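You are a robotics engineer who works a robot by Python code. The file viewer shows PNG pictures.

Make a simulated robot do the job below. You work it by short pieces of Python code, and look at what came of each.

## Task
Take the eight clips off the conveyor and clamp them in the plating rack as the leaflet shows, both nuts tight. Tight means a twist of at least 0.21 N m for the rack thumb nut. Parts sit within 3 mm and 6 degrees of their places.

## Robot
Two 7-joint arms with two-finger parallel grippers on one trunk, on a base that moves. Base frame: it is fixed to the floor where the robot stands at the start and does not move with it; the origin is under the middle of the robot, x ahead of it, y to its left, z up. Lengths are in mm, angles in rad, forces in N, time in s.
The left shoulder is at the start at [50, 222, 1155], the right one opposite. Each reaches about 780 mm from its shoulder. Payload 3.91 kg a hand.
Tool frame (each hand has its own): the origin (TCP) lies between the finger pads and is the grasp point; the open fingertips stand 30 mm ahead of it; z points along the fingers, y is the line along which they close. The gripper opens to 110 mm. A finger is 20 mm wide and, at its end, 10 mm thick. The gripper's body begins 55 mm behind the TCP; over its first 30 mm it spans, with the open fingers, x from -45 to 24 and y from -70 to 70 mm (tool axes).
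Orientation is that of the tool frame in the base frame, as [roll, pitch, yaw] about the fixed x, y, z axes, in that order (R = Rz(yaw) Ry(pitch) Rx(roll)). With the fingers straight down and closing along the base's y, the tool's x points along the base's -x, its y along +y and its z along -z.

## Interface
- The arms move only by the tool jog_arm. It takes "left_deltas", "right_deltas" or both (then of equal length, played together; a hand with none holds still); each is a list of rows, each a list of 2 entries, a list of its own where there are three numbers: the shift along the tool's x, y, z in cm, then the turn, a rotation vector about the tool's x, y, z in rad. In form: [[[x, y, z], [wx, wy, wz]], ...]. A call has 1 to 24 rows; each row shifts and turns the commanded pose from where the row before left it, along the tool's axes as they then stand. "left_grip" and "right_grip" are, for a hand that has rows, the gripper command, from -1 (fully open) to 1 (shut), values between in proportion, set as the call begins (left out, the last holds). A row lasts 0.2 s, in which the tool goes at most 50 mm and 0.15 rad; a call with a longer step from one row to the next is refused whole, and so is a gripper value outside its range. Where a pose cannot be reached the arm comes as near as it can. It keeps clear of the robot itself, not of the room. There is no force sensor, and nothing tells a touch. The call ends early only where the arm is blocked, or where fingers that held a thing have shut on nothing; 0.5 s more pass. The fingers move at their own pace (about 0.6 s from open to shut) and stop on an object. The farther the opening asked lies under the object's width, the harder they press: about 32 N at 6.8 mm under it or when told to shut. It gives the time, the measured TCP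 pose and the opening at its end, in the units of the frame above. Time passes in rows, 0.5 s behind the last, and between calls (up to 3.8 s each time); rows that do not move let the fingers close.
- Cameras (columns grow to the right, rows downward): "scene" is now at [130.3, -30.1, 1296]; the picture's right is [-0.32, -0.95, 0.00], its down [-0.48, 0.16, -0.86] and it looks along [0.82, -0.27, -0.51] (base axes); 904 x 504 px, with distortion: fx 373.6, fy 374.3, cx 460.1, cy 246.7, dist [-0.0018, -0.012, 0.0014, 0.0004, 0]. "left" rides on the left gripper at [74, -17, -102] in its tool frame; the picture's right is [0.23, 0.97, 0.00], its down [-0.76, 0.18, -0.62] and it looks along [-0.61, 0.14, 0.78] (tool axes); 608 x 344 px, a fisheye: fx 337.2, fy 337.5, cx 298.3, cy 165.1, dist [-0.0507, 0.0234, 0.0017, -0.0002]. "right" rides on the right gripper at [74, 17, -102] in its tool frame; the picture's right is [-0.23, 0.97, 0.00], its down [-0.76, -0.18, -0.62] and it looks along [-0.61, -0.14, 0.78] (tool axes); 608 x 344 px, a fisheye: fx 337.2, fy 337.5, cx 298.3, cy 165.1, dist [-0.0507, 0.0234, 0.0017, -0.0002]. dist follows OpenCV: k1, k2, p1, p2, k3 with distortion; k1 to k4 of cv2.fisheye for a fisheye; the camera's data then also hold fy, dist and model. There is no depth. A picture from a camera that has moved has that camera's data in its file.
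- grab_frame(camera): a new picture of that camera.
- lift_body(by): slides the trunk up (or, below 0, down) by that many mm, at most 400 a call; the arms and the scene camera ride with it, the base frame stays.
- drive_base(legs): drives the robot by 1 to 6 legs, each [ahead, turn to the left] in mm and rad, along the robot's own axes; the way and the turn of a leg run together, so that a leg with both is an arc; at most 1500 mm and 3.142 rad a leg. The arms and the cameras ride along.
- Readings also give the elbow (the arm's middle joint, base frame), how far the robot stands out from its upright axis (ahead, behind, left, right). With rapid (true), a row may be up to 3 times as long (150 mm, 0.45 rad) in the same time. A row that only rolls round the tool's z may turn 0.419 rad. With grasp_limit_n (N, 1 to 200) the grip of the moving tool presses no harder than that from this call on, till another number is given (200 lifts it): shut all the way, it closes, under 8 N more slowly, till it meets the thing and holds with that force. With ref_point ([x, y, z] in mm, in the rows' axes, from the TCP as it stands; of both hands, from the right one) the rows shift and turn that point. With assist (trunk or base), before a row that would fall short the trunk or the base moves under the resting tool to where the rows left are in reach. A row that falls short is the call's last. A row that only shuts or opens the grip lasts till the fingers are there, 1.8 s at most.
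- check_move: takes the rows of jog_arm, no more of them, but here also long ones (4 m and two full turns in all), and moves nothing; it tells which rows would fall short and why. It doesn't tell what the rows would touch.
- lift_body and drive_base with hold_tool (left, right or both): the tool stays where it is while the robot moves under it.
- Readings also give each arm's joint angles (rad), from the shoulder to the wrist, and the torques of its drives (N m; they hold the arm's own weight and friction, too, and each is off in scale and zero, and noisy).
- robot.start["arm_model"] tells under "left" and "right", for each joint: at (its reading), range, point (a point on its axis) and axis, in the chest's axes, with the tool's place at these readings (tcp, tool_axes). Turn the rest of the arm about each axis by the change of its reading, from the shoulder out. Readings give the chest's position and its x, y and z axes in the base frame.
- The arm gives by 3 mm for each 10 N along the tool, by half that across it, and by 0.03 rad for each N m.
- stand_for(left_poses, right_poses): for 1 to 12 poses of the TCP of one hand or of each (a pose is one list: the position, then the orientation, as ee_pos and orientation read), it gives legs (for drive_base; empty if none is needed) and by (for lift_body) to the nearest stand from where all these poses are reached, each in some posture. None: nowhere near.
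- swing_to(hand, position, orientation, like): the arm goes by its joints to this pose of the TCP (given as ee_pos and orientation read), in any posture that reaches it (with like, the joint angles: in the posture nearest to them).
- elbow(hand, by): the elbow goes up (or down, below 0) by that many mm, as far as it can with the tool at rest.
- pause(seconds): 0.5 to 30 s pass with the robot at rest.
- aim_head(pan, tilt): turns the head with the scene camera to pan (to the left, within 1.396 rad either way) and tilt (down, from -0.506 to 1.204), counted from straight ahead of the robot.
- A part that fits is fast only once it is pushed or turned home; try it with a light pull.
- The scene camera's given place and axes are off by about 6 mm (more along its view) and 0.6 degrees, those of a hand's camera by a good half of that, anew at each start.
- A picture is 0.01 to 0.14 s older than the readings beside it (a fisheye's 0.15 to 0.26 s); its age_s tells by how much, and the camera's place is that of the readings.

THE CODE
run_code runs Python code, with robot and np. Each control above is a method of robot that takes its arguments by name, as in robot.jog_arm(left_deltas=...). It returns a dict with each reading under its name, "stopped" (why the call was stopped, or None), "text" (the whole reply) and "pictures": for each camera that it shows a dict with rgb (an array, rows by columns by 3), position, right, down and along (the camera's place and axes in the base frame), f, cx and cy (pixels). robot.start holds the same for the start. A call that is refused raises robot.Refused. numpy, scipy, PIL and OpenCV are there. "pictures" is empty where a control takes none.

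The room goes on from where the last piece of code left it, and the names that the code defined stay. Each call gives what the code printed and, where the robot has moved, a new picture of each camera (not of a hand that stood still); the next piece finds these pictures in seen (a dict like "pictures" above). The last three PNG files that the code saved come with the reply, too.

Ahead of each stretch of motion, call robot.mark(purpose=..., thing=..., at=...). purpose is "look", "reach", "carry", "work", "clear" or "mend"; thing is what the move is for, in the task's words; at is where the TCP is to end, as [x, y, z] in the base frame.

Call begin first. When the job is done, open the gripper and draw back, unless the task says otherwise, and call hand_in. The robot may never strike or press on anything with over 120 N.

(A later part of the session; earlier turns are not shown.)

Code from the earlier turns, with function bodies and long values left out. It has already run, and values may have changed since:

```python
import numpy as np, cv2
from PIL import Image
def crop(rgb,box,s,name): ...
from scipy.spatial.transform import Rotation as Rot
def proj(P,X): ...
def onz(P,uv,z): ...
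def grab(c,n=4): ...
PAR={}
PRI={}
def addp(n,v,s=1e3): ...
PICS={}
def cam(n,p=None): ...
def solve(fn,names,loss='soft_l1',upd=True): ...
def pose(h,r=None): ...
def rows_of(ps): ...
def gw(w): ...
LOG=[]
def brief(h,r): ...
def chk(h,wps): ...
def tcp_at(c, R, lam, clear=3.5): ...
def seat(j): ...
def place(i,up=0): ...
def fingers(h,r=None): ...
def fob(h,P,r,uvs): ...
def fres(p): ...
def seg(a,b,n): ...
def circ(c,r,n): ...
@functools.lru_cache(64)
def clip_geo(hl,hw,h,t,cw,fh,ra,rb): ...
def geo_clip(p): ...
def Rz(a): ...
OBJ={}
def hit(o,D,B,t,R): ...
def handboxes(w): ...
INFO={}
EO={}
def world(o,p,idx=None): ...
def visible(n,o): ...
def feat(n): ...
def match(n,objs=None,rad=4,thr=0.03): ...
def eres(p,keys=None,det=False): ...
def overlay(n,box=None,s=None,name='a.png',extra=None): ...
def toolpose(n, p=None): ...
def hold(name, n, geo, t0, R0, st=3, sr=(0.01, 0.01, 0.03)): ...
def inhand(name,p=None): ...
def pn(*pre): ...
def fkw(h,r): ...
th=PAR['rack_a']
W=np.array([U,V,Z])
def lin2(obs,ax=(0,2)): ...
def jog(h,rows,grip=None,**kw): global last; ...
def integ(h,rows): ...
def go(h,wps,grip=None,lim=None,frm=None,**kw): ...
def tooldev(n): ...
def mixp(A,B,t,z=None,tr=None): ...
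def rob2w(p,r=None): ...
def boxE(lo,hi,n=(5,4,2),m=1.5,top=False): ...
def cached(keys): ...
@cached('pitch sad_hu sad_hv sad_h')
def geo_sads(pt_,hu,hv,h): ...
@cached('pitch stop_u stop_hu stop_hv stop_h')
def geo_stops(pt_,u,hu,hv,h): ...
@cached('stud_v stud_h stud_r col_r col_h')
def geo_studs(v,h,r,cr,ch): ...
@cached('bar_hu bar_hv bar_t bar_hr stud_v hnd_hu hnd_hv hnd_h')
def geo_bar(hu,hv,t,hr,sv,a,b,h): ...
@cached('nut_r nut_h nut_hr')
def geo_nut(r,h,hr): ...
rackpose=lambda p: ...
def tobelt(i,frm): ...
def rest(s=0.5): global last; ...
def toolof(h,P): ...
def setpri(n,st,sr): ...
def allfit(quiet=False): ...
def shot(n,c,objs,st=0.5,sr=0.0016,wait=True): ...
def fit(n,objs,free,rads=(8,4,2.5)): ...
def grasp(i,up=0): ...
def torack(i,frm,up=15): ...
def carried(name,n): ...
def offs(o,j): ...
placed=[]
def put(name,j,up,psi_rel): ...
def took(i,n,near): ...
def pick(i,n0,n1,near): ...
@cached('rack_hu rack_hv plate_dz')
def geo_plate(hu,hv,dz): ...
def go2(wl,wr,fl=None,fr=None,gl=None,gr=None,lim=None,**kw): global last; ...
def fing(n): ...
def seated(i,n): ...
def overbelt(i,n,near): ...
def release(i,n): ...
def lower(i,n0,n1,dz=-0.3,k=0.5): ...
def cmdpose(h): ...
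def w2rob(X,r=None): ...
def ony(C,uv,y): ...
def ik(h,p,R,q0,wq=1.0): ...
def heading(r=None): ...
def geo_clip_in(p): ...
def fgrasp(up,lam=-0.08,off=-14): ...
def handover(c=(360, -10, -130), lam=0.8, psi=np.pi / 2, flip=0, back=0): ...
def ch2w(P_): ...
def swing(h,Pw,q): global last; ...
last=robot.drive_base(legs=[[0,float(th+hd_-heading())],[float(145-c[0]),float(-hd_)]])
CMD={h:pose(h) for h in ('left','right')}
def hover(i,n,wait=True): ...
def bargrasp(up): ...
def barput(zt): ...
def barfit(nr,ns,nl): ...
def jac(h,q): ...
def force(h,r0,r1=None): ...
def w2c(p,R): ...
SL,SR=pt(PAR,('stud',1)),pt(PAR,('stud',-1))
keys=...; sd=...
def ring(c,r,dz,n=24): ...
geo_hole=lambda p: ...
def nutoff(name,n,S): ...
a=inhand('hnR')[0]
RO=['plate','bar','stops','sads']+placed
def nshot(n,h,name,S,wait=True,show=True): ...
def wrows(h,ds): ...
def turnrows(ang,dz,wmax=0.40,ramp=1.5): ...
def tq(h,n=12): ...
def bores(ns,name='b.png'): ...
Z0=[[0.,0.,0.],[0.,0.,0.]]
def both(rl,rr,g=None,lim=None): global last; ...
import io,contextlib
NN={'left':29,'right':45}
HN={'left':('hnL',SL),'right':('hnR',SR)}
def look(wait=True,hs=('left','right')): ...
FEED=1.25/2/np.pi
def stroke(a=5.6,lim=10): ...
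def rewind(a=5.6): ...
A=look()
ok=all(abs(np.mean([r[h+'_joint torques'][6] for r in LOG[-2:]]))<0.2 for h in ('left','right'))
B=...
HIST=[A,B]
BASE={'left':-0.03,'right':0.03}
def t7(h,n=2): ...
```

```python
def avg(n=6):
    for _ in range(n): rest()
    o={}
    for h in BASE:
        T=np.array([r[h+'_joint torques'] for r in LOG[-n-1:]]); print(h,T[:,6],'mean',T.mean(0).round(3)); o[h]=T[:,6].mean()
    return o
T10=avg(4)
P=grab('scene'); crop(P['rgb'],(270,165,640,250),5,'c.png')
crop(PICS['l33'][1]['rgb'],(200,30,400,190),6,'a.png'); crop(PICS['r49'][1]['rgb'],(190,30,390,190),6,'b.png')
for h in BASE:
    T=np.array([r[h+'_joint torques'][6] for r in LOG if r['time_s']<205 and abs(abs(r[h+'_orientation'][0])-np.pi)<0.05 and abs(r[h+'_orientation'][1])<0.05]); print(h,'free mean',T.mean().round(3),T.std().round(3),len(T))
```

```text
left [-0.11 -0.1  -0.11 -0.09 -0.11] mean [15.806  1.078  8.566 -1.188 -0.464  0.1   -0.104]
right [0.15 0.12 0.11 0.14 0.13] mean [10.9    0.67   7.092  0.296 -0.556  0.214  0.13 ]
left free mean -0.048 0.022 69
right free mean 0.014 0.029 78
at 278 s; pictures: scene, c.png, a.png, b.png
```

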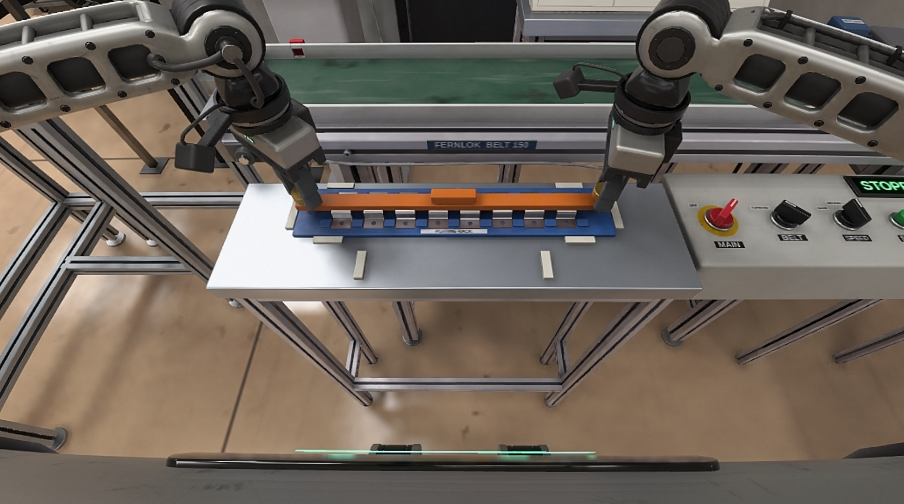

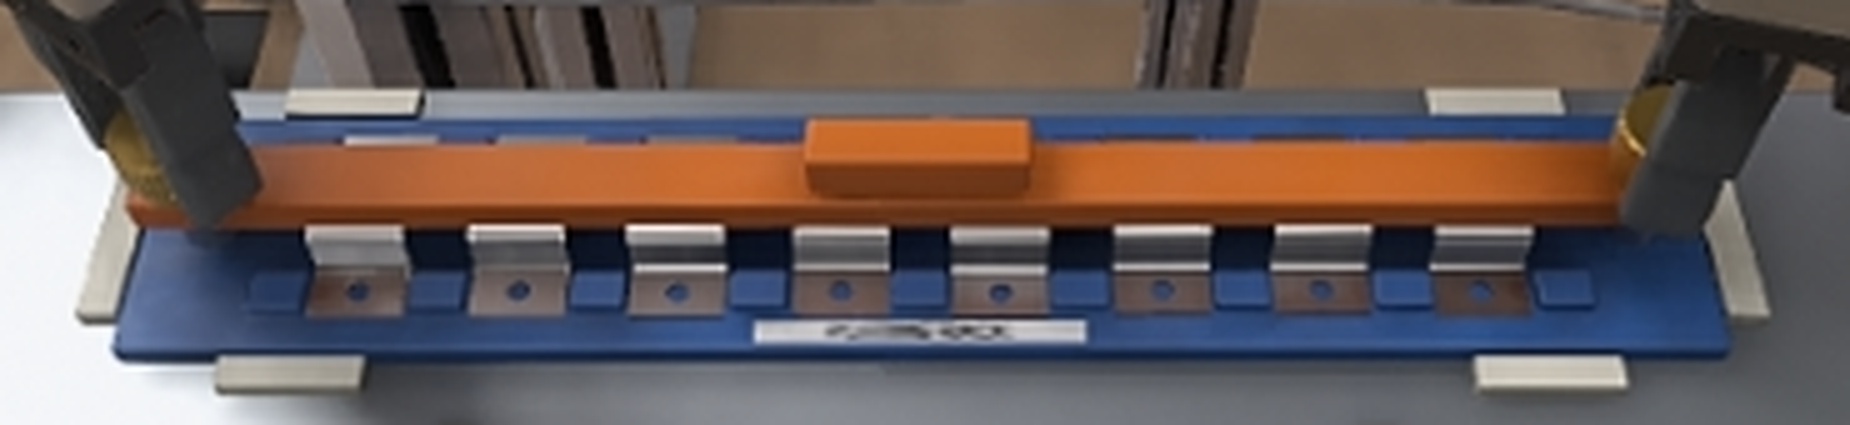

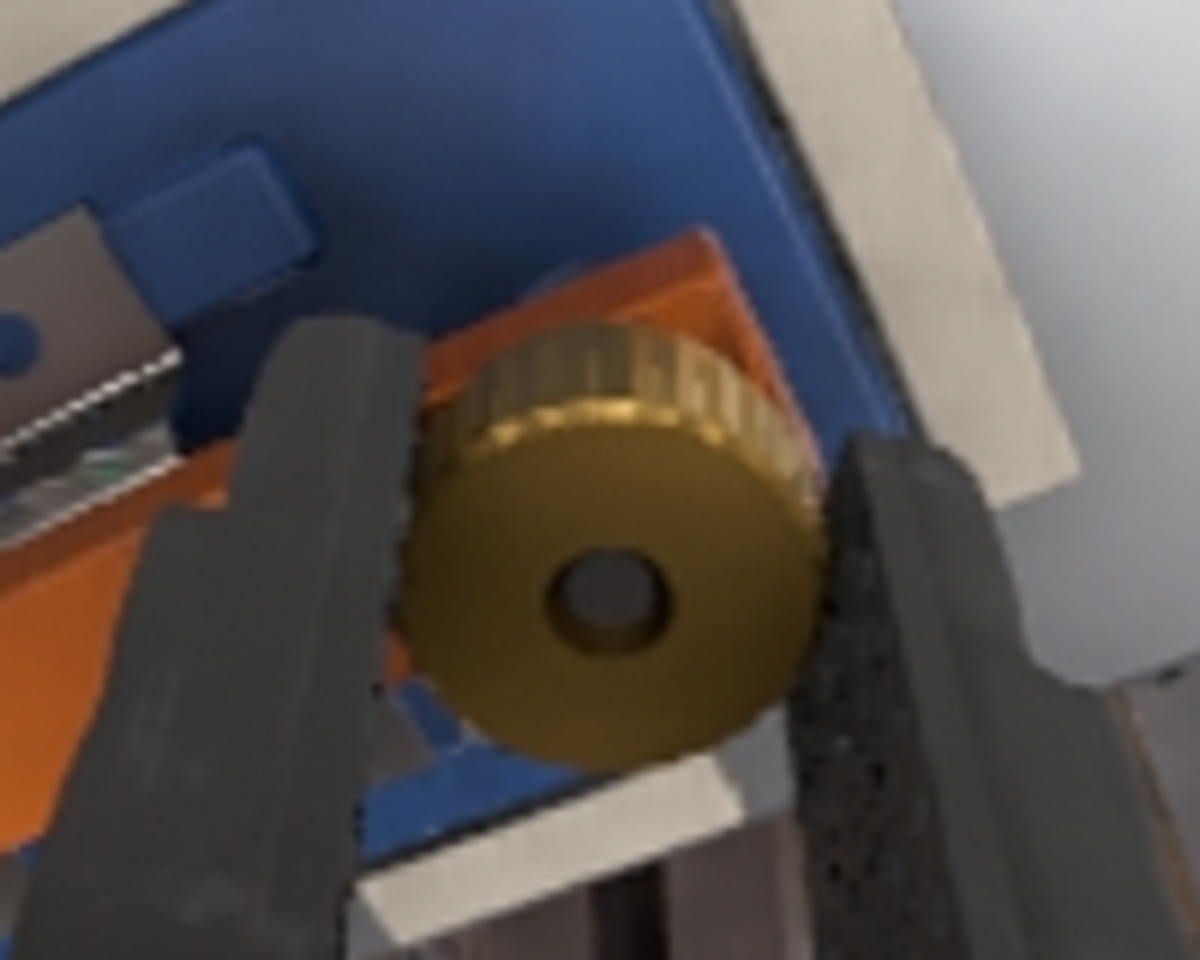

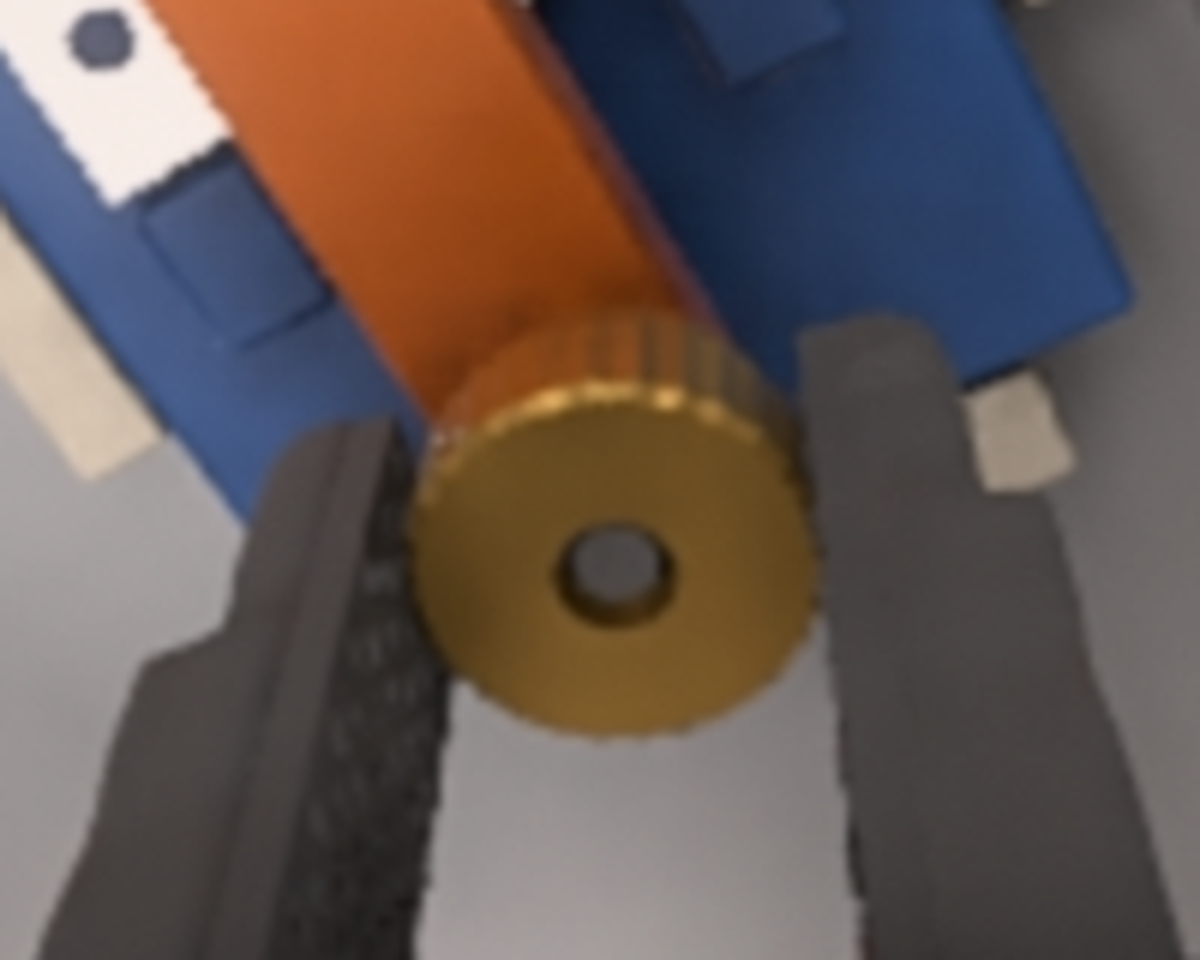

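```python
BASE={'left':-0.048,'right':0.014}
rw=[Z0,Z0,Z0,[[0.,0.,0.],[0.,0.,0.05]],[[0.,0.,0.],[0.,0.,0.05]]]
both(rw,rw,g=0,lim=24)
HIST.append(look()); avg(2)
def rims(ns,name):
    ims=[]
    for n in ns:
        h=PICS[n][0]; box=(255,75,345,165) if h=='left' else (247,70,337,160)
        ims.append(np.array(Image.fromarray(PICS[n][1]['rgb']).crop(box).resize((630,630),Image.LANCZOS)))
    Image.fromarray(np.hstack(ims)).save(name)
rims([x['left'] for x in HIST[-2:]],'a.png'); rims([x['right'] for x in HIST[-2:]],'b.png')
```

```text
rows 5 dt 1.5
left t 279.2 pos [612.7, 80.5, 905.0] ori [-3.137, -0.001, 2.138] w 29.0 q [1.435, 0.85, -1.602, 1.819, -1.686, 1.466, -2.93] tq [16.07, 2.12, 8.12, -0.76, -0.52, 0.45, -0.4] elbow [497.9, 341.8, 1127.0] chest [141.6, -18.2, 1157.0] STOP: None
right t 279.2 pos [519.1, -308.0, 903.4] ori [3.139, -0.001, 0.965] w 29.0 q [1.255, 0.805, -1.374, 1.819, 1.351, -1.59, 2.925] tq [10.14, 1.01, 6.61, 0.91, -0.06, 0.02, 0.32] elbow [294.8, -489.0, 1094.0] chest [141.6, -18.2, 1157.0] STOP: None
l34 tip-stud [ 0.36 -0.86] tcp z 904.97 (cmd 906.05) nut top z 888.03 / on axis 890.35 in hand [-0.66  0.33 16.94] w 29.0 q7 -2.93 tq7 [-0.4, -0.34] yaw-cmd 0.0076
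r50 tip-stud [ 0.12 -0.36] tcp z 904.49 (cmd 904.63) nut top z 887.59 / on axis 889.05 in hand [-0.79  0.37 16.9 ] w 29.1 q7 2.927 tq7 [0.32, 0.22] yaw-cmd 0.0036
left [-0.34 -0.38 -0.26] mean [15.547  2.017  7.88  -1.13  -0.487  0.67  -0.327]
right [0.22 0.23 0.19] mean [10.037  0.697  6.607  0.87  -0.013 -0.13   0.213]
at 281 s; pictures: scene, right, left, a.png, b.png
```

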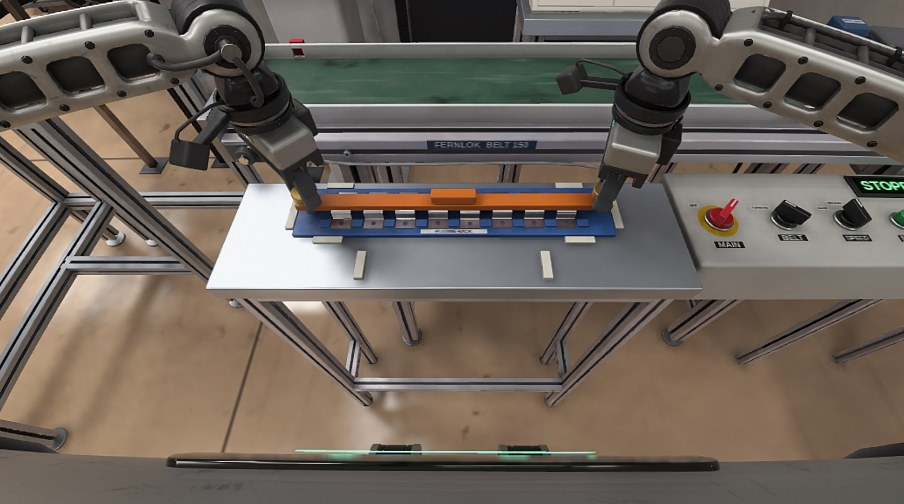

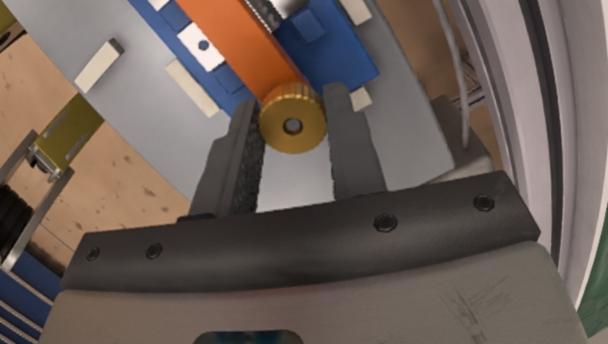

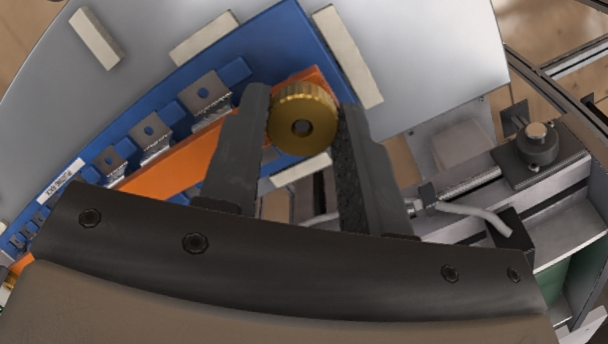

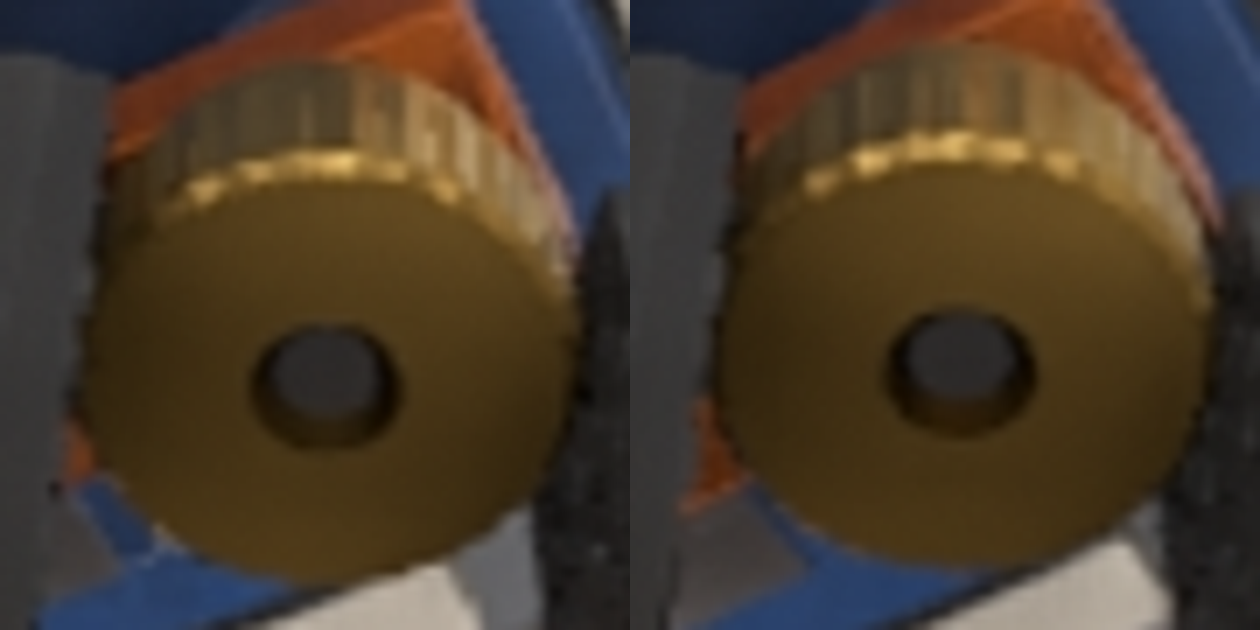

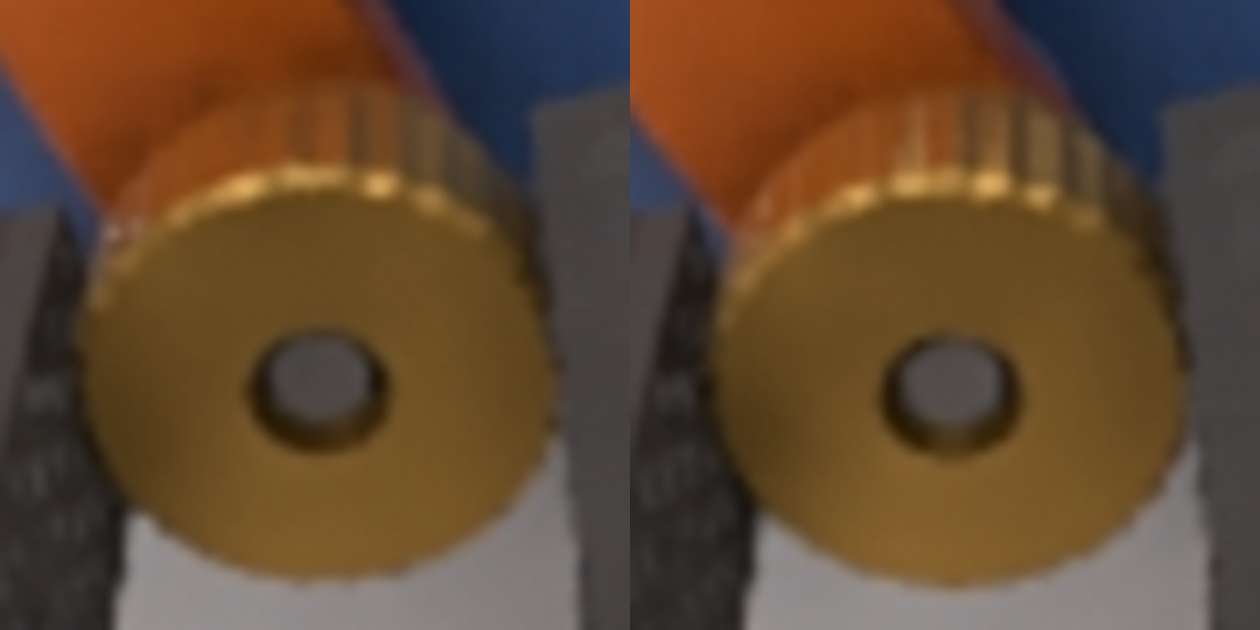

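```python
rewind(1.3)
rw=[Z0,Z0]+turnrows(0.5,0.1,wmax=0.14)
both(rw,rw,g=0,lim=34)
HIST.append(look()); avg(2)
rims([x['left'] for x in HIST[-2:]],'a.png'); rims([x['right'] for x in HIST[-2:]],'b.png')
```

```text
rows 6 dt 1.8
left t 282.5 pos [613.9, 81.6, 905.0] ori [-3.14, 0.0, -2.858] w 39.9 q [1.421, 0.857, -1.585, 1.824, -1.698, 1.47, -1.642] tq [14.67, 0.9, 7.78, -0.82, -0.05, 0.31, 0.0] elbow [494.1, 343.2, 1129.1] chest [141.8, -18.0, 1157.5] STOP: None
right t 282.5 pos [518.6, -308.3, 903.5] ori [3.14, 0.002, 2.255] w 39.8 q [1.307, 0.812, -1.443, 1.815, 1.377, -1.55, 1.641] tq [10.06, 0.47, 6.57, 0.85, -0.04, -0.09, -0.03] elbow [294.1, -490.4, 1103.7] chest [141.8, -18.0, 1157.5] STOP: None
rows 7 dt 2.2
left t 284.7 pos [613.5, 80.6, 905.5] ori [-3.136, 0.0, 2.935] w 29.2 q [1.428, 0.857, -1.59, 1.824, -1.693, 1.466, -2.131] tq [14.92, 0.69, 7.06, -0.68, -0.12, 0.54, -0.45] elbow [494.1, 343.2, 1129.1] chest [143.6, -17.8, 1156.8] STOP: None
right t 284.7 pos [519.0, -309.2, 904.3] ori [3.134, -0.002, 1.763] w 29.4 q [1.304, 0.817, -1.436, 1.824, 1.375, -1.55, 2.135] tq [9.98, 1.88, 6.43, 0.73, 0.15, -0.84, 0.35] elbow [293.6, -491.5, 1101.9] chest [143.6, -17.8, 1156.8] STOP: None
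l35 tip-stud [ 0.67 -0.28] tcp z 905.04 (cmd 905.95) nut top z 888.13 / on axis 889.99 in hand [-0.55  0.31 16.9 ] w 29.2 q7 -2.133 tq7 [-0.45, -0.36] yaw-cmd 0.0072
r51 tip-stud [ 0.55 -0.83] tcp z 903.65 (cmd 904.53) nut top z 886.74 / on axis 889.96 in hand [-0.83 -0.94 16.91] w 29.4 q7 2.135 tq7 [0.35, 0.27] yaw-cmd 0.0038
left [-0.36 -0.45 -0.46] mean [14.54   1.48   7.85  -0.64  -0.043  0.323 -0.423]
right [0.27 0.28 0.23] mean [10.2    1.593  6.487  0.647  0.177 -0.827  0.26 ]
at 286 s; pictures: scene, right, left, a.png, b.png
```

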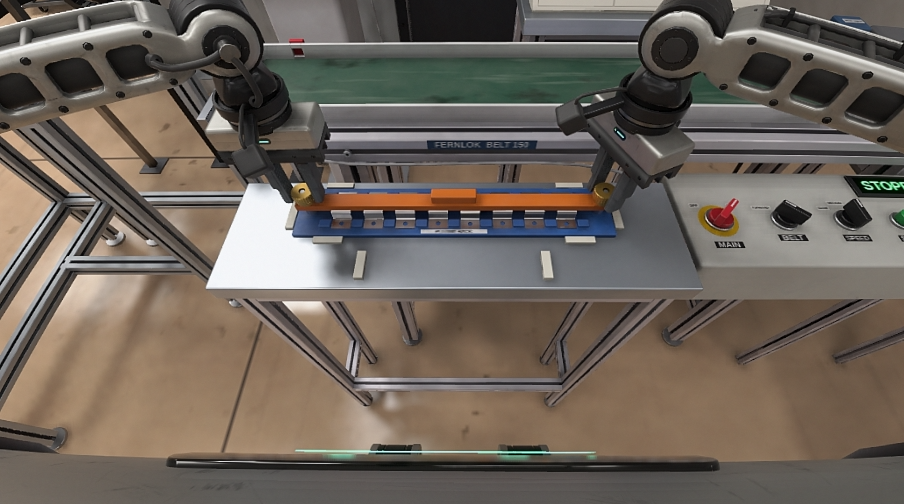

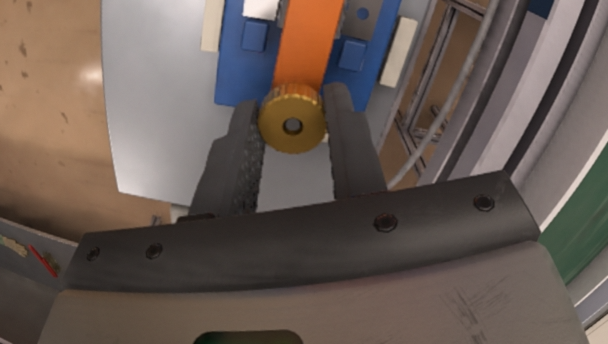

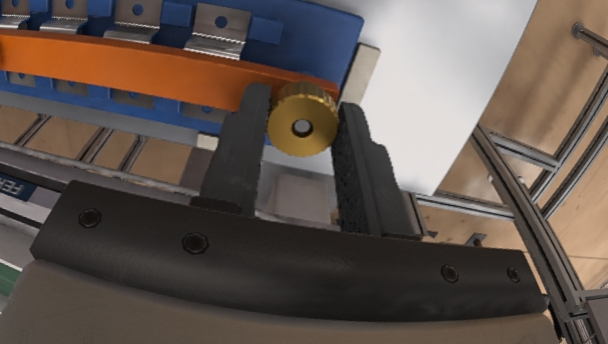

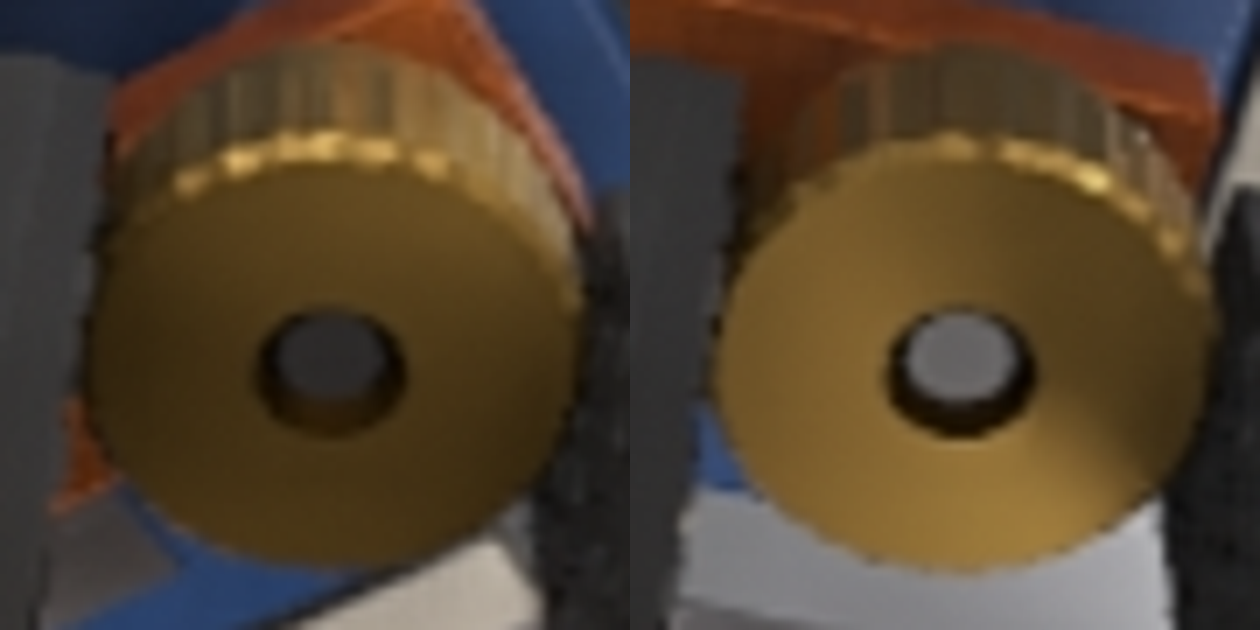

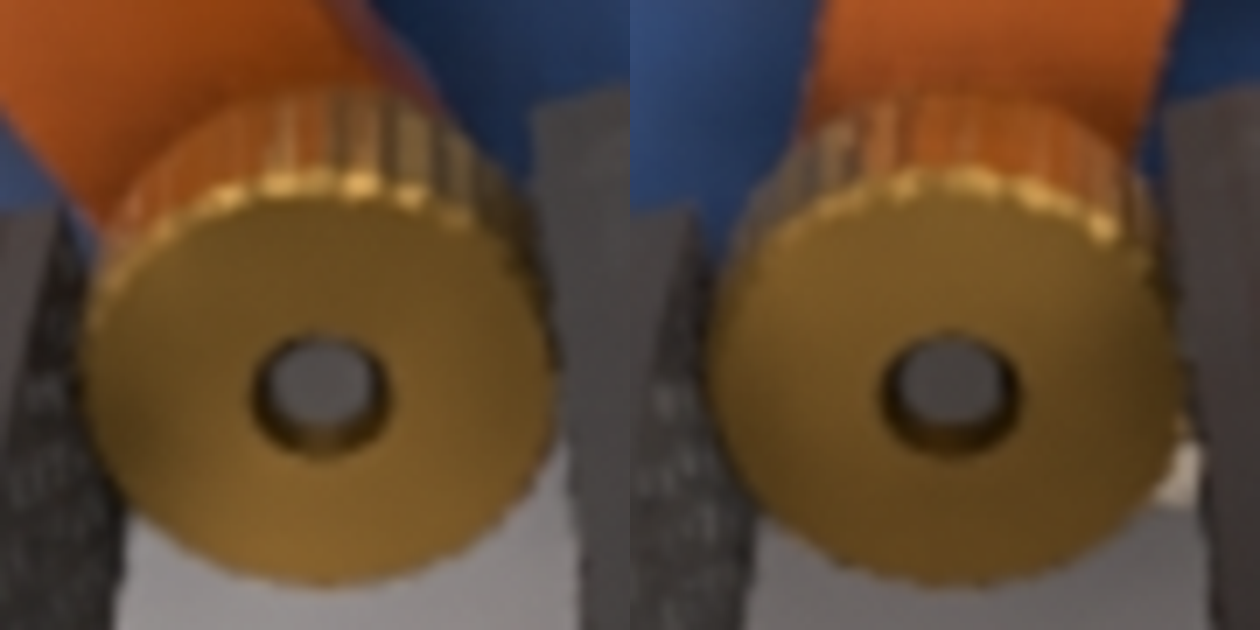

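```python
Sa=grab('scene',8)
robot.mark(purpose='work',thing='right thumb nut',at=[SR[0],SR[1],904.])
jog('right',turnrows(0.37,0.0,wmax=0.14))
HIST.append(look(hs=('right',))); avg(2)
rims([x['right'] for x in HIST[-2:]],'b.png')
Sb=grab('scene',8)
Image.fromarray(np.hstack([np.array(Image.fromarray(S_['rgb']).crop((580,170,630,220)).resize((800,800),Image.LANCZOS)) for S_ in (Sa,Sb)])).save('a.png')
def unwrap(n,S,zt=889.3):
    o=[o for o in INFO[n]['objs'] if o.startswith('hn')][0]; nm=o[:3]
    with contextlib.redirect_stdout(io.StringIO()): fit(n,[o],[nm],rads=(6,4,2.5,1.8))
    c=OBJ[o][1](PAR)[0]; C=cam(n); a0=np.arctan2(*(C['position']-c)[[1,0]])
    a=np.arange(0,2*np.pi,0.004); rr=np.r_[np.linspace(12,14.6,20),np.full(40,14.6)]; zz=np.r_[np.zeros(20),np.linspace(0,-14,40)]
    X=c+np.stack([rr[:,None]*np.cos(a),rr[:,None]*np.sin(a),zz[:,None]+0*a],-1); uv=proj(C,X.reshape(-1,3)).reshape(60,-1,2).astype(np.float32)
    im=cv2.remap(PICS[n][1]['img'],uv[...,0],uv[...,1],cv2.INTER_CUBIC); im[:,np.cos(a-a0)<0.45]=0; return np.clip(im*1.4,0,255).astype(np.uint8)
im=np.vstack([unwrap(n,SR) for n in ('r49','r50','r51','r52')]); Image.fromarray(im[:,:800]).resize((1600,720)).save('c.png')
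```

```text
right t 287.3 pos [518.8, -309.4, 904.3] ori [-3.141, -0.002, 1.404] w 28.8 q [1.281, 0.81, -1.407, 1.819, 1.367, -1.573, 2.487] tq [9.99, 0.04, 7.05, -0.14, -0.25, 0.14, 0.45] elbow [296.0, -490.5, 1097.8] chest [143.2, -17.8, 1156.8] STOP: None
   reading-cmd [-1.  -0.8 -0.2] [-0.     0.004  0.016]
r52 tip-stud [ 0.22 -0.99] tcp z 903.85 (cmd 904.53) nut top z 886.96 / on axis 888.86 in hand [-0.34  0.39 16.9 ] w 28.5 q7 2.491 tq7 [0.45, 0.45] yaw-cmd 0.0114
left [-0.25 -0.33 -0.34] mean [14.453  1.097  7.643 -0.153  0.223  0.467 -0.307]
right [0.45 0.4  0.37] mean [10.75   0.643  6.91   0.197 -0.383  0.333  0.407]
at 289 s; pictures: scene, right, b.png, a.png, c.png
```

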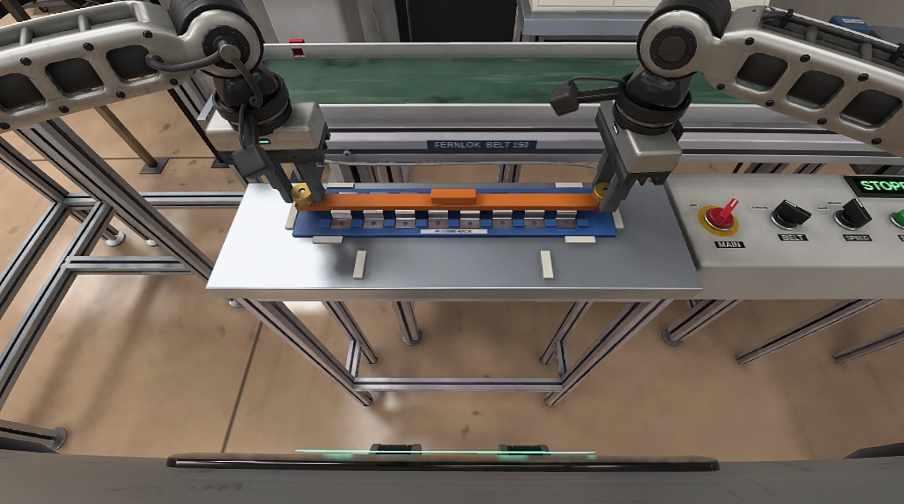

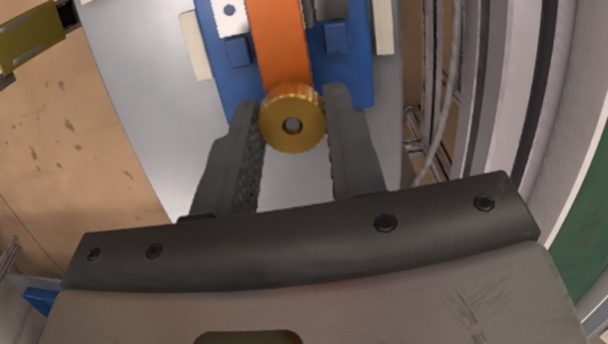

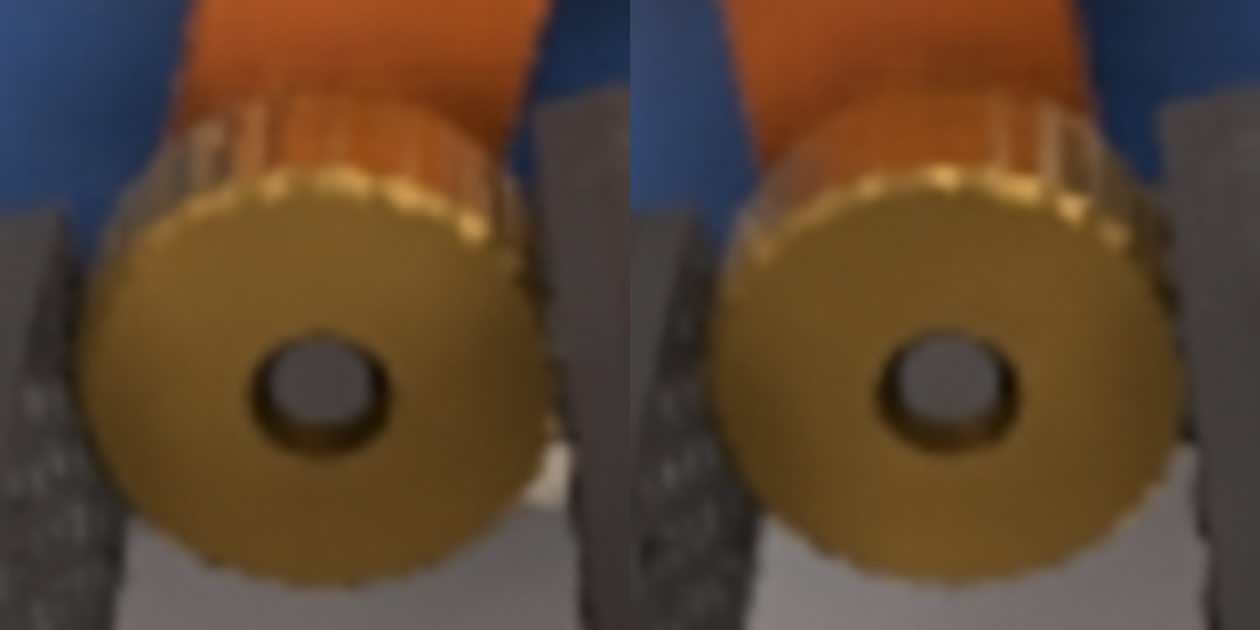

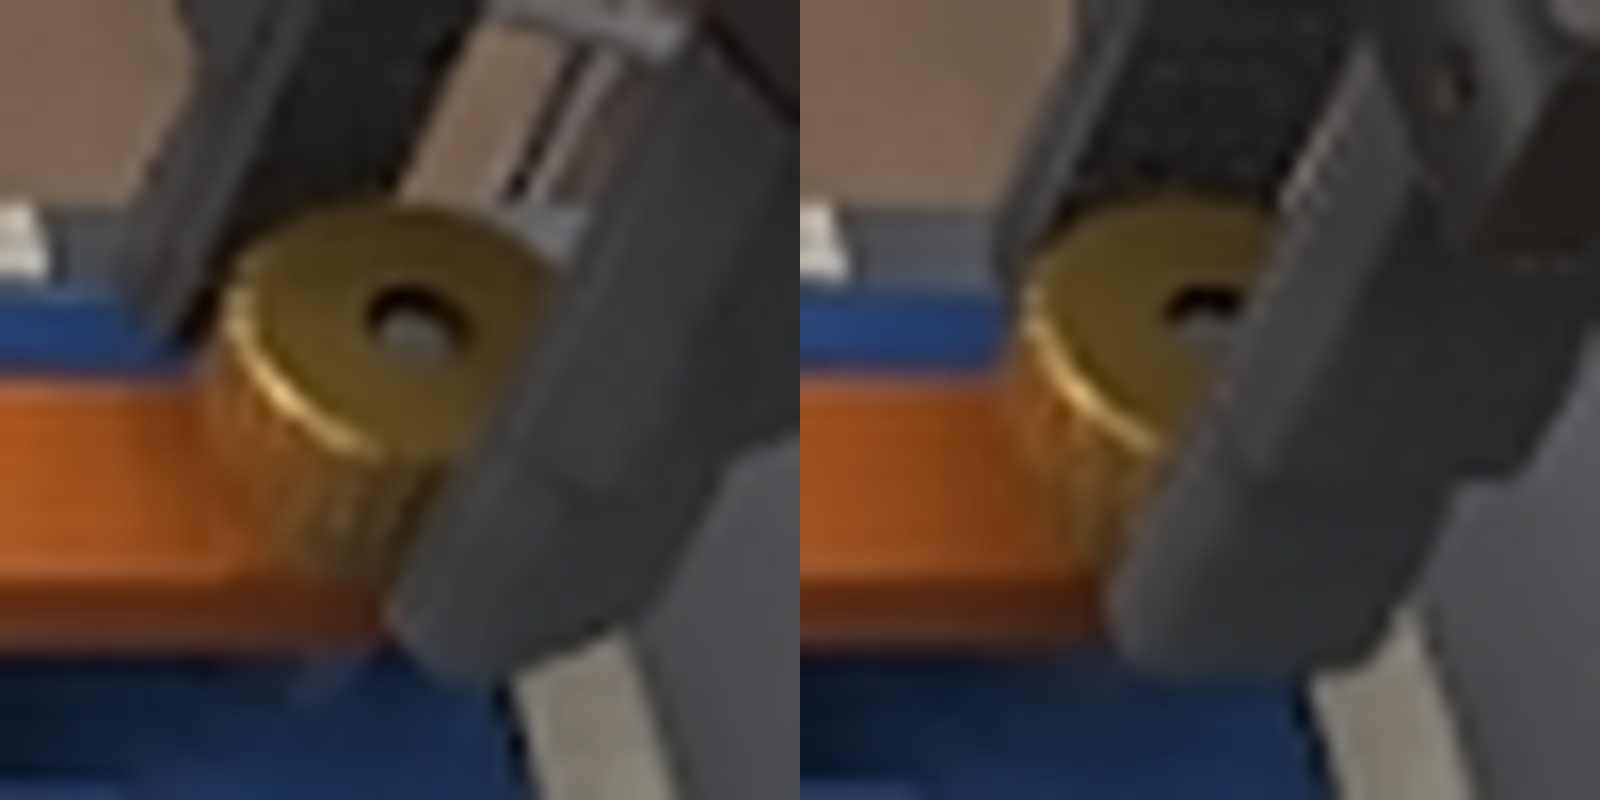

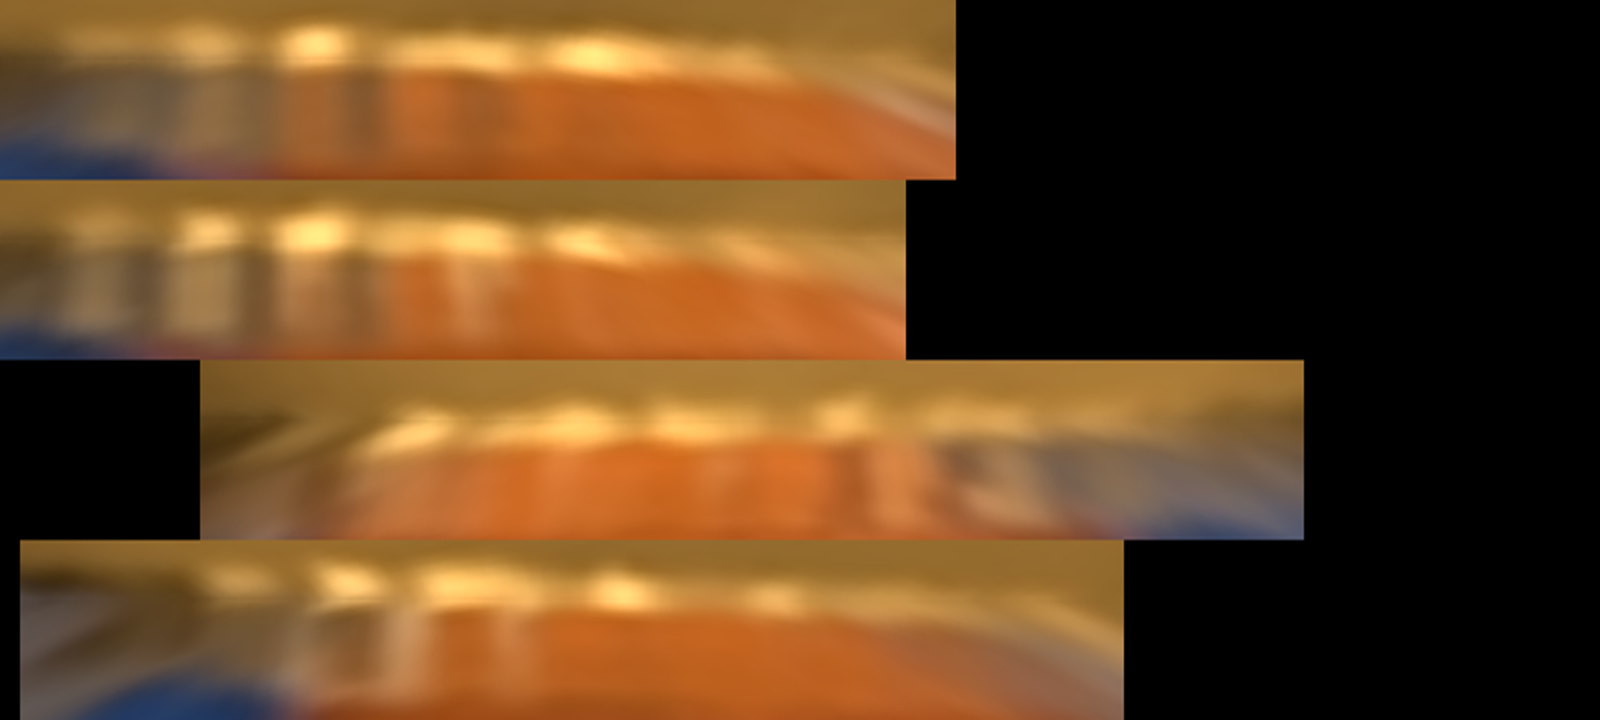

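```python
for n,q in (('r36',(329.5,151)),('r39',(488.5,61)),('l23',(491,109)),('l35',(431,195)),('r51',(119,191))):
    print(n,(W@onz(cam(n),q,841.)).round(1))
def tabgeo(p):
    u0,u1,v0,v1=p['tab_u0'],p['tab_u1'],p['tab_v0'],p['tab_v1']; E=[]
    for s in np.linspace(0.03,0.97,30):
        for v in (v0,v1): E.append([u0+(u1-u0)*s,v,0,1,0,0])
    for s in np.linspace(0.01,0.99,70):
        for u in (u0,u1): E.append([u,v0+(v1-v0)*s,0,0,1,0])
    return np.array(E),np.ones(len(E)),np.array([([u0,v0,-20],[u1,v1,-0.1])],float)
a=W@onz(cam('r36'),(329.5,151),841.); b=W@onz(cam('l23'),(491,109),841.)
for k,v in (('u0',a[0]),('u1',b[0]),('v0',a[1]),('v1',b[1]),('z',841.)): addp('tab_'+k,v,5)
addp('tab_a',th,0.005)
OBJ['tab']=(tabgeo,lambda p:(np.array([0,0,p['tab_z']]),W.T))
ns=['r36','r37','r38','r39','r42','r44','r51','l22','l23','l24','l33','l35','s13']
for n in ns:
    if 'tab' not in INFO[n]['objs']: INFO[n]['objs'].append('tab')
for rad in (4,2.5):
    for n in ns: match(n,['tab'],rad)
    keys=[k for k in EO if k[1]=='tab']; sd=solve(lambda p:eres(p,keys),['tab_u0','tab_u1','tab_v0','tab_v1','tab_z'],loss='cauchy')
eres(PAR,keys,True); print({k:(round(PAR[k],2),round(sd[k],2)) for k in sd}); print('nut height',PAR['nut_z']-PAR['tab_z'])
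for o in placed: print(o,OBJ[o][1](PAR)[0].round(1), world(o,PAR)[0][:,2].max().round(1))
print(PAR['bar_z'],PAR['bar_t'])
Image.fromarray(np.array(Image.fromarray(Sb['rgb']).crop((280,170,350,240)).resize((1050,1050),Image.LANCZOS))).save('a.png')
crop(PICS['l34'][1]['rgb'],(0,170,110,300),9,'b.png')
```

```text
Traceback (most recent call last):
  File "code97", line 2, in <module>
    print(n,(W@onz(cam(n),q,841.)).round(1))
             ~^~~~~~~~~~~~~~~~~~~
ValueError: matmul: Input operand 1 has a mismatch in its core dimension 0, with gufunc signature (n?,k),(k,m?)->(n?,m?) (size 1 is different from 3)
at 289 s; pictures: none, as the robot has not moved
```

```python
oz=lambda n,q:W@onz(cam(n),q,841.)[0]
for n,q in (('r36',(329.5,151)),('r39',(488.5,61)),('l23',(491,109)),('l35',(431,195)),('r51',(119,191))):
    print(n,oz(n,q).round(1))
def tabgeo(p):
    u0,u1,v0,v1=p['tab_u0'],p['tab_u1'],p['tab_v0'],p['tab_v1']; E=[]
    for s in np.linspace(0.03,0.97,30):
        for v in (v0,v1): E.append([u0+(u1-u0)*s,v,0,1,0,0])
    for s in np.linspace(0.01,0.99,70):
        for u in (u0,u1): E.append([u,v0+(v1-v0)*s,0,0,1,0])
    return np.array(E),np.ones(len(E)),np.array([([u0,v0,-20],[u1,v1,-0.1])],float)
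a=oz('r36',(329.5,151)); b=oz('l23',(491,109))
for k,v in (('u0',a[0]),('u1',b[0]),('v0',a[1]),('v1',b[1]),('z',841.)): addp('tab_'+k,v,5)
OBJ['tab']=(tabgeo,lambda p:(np.array([0,0,p['tab_z']]),W.T))
ns=['r36','r37','r38','r39','r42','r44','r51','l22','l23','l24','l33','l35','s13']
for n in ns:
    if 'tab' not in INFO[n]['objs']: INFO[n]['objs'].append('tab')
for rad in (4,2.5):
    for n in ns: match(n,['tab'],rad)
    keys=[k for k in EO if k[1]=='tab']; sd=solve(lambda p:eres(p,keys),['tab_u0','tab_u1','tab_v0','tab_v1','tab_z'],loss='cauchy')
eres(PAR,keys,True); print({k:(round(PAR[k],2),round(sd[k],2)) for k in sd}); print('nut height',PAR['nut_z']-PAR['tab_z'])
for o in placed: print(o,OBJ[o][1](PAR)[0].round(1), world(o,PAR)[0][:,2].max().round(1))
print(PAR['bar_z'],PAR['bar_t'])
Image.fromarray(np.array(Image.fromarray(Sb['rgb']).crop((280,170,350,240)).resize((1050,1050),Image.LANCZOS))).save('a.png')
crop(PICS['l34'][1]['rgb'],(0,170,110,300),9,'b.png')
```

```text
r36 [ 460.3 -290.1  841. ]
r39 [ 636.6 -288.1  841. ]
l23 [634.1 337.7 841. ]
l35 [635.  335.7 841. ]
r51 [ 462.5 -286.5  841. ]
[(('r36', 'tab'), 36, 0.54), (('r37', 'tab'), 31, 0.49), (('r38', 'tab'), 50, 0.33), (('r39', 'tab'), 47, 0.3), (('r42', 'tab'), 44, 0.26), (('r44', 'tab'), 34, 0.48), (('r51', 'tab'), 30, 1.19), (('l22', 'tab'), 43, 0.25), (('l23', 'tab'), 35, 0.65), (('l24', 'tab'), 29, 0.35), (('l33', 'tab'), 32, 0.64), (('l35', 'tab'), 51, 0.64), (('s13', 'tab'), 181, 0.23)]
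{'tab_u0': (np.float64(458.65), np.float64(0.06)), 'tab_u1': (np.float64(636.99), np.float64(0.07)), 'tab_v0': (np.float64(-290.4), np.float64(0.09)), 'tab_v1': (np.float64(337.54), np.float64(0.07)), 'tab_z': (np.float64(839.22), np.float64(0.08))}
nut height 18.492968877506428
p1 [593.1  -6.5 849.6] 862.1
p0 [603.5  36.2 849.8] 862.2
p7 [ 530.1 -262.8  849.7] 862.2
p6 [ 541.1 -220.5  849.5] 862.0
p5 [ 551.5 -178.   849.3] 861.8
p4 [ 561.2 -134.9  849.4] 861.8
p3 [572.3 -92.4 849.3] 861.7
p2 [582.3 -49.5 849.7] 862.1
871.4212531714331 8.322873813963895
at 289 s; pictures: a.png, b.png
```

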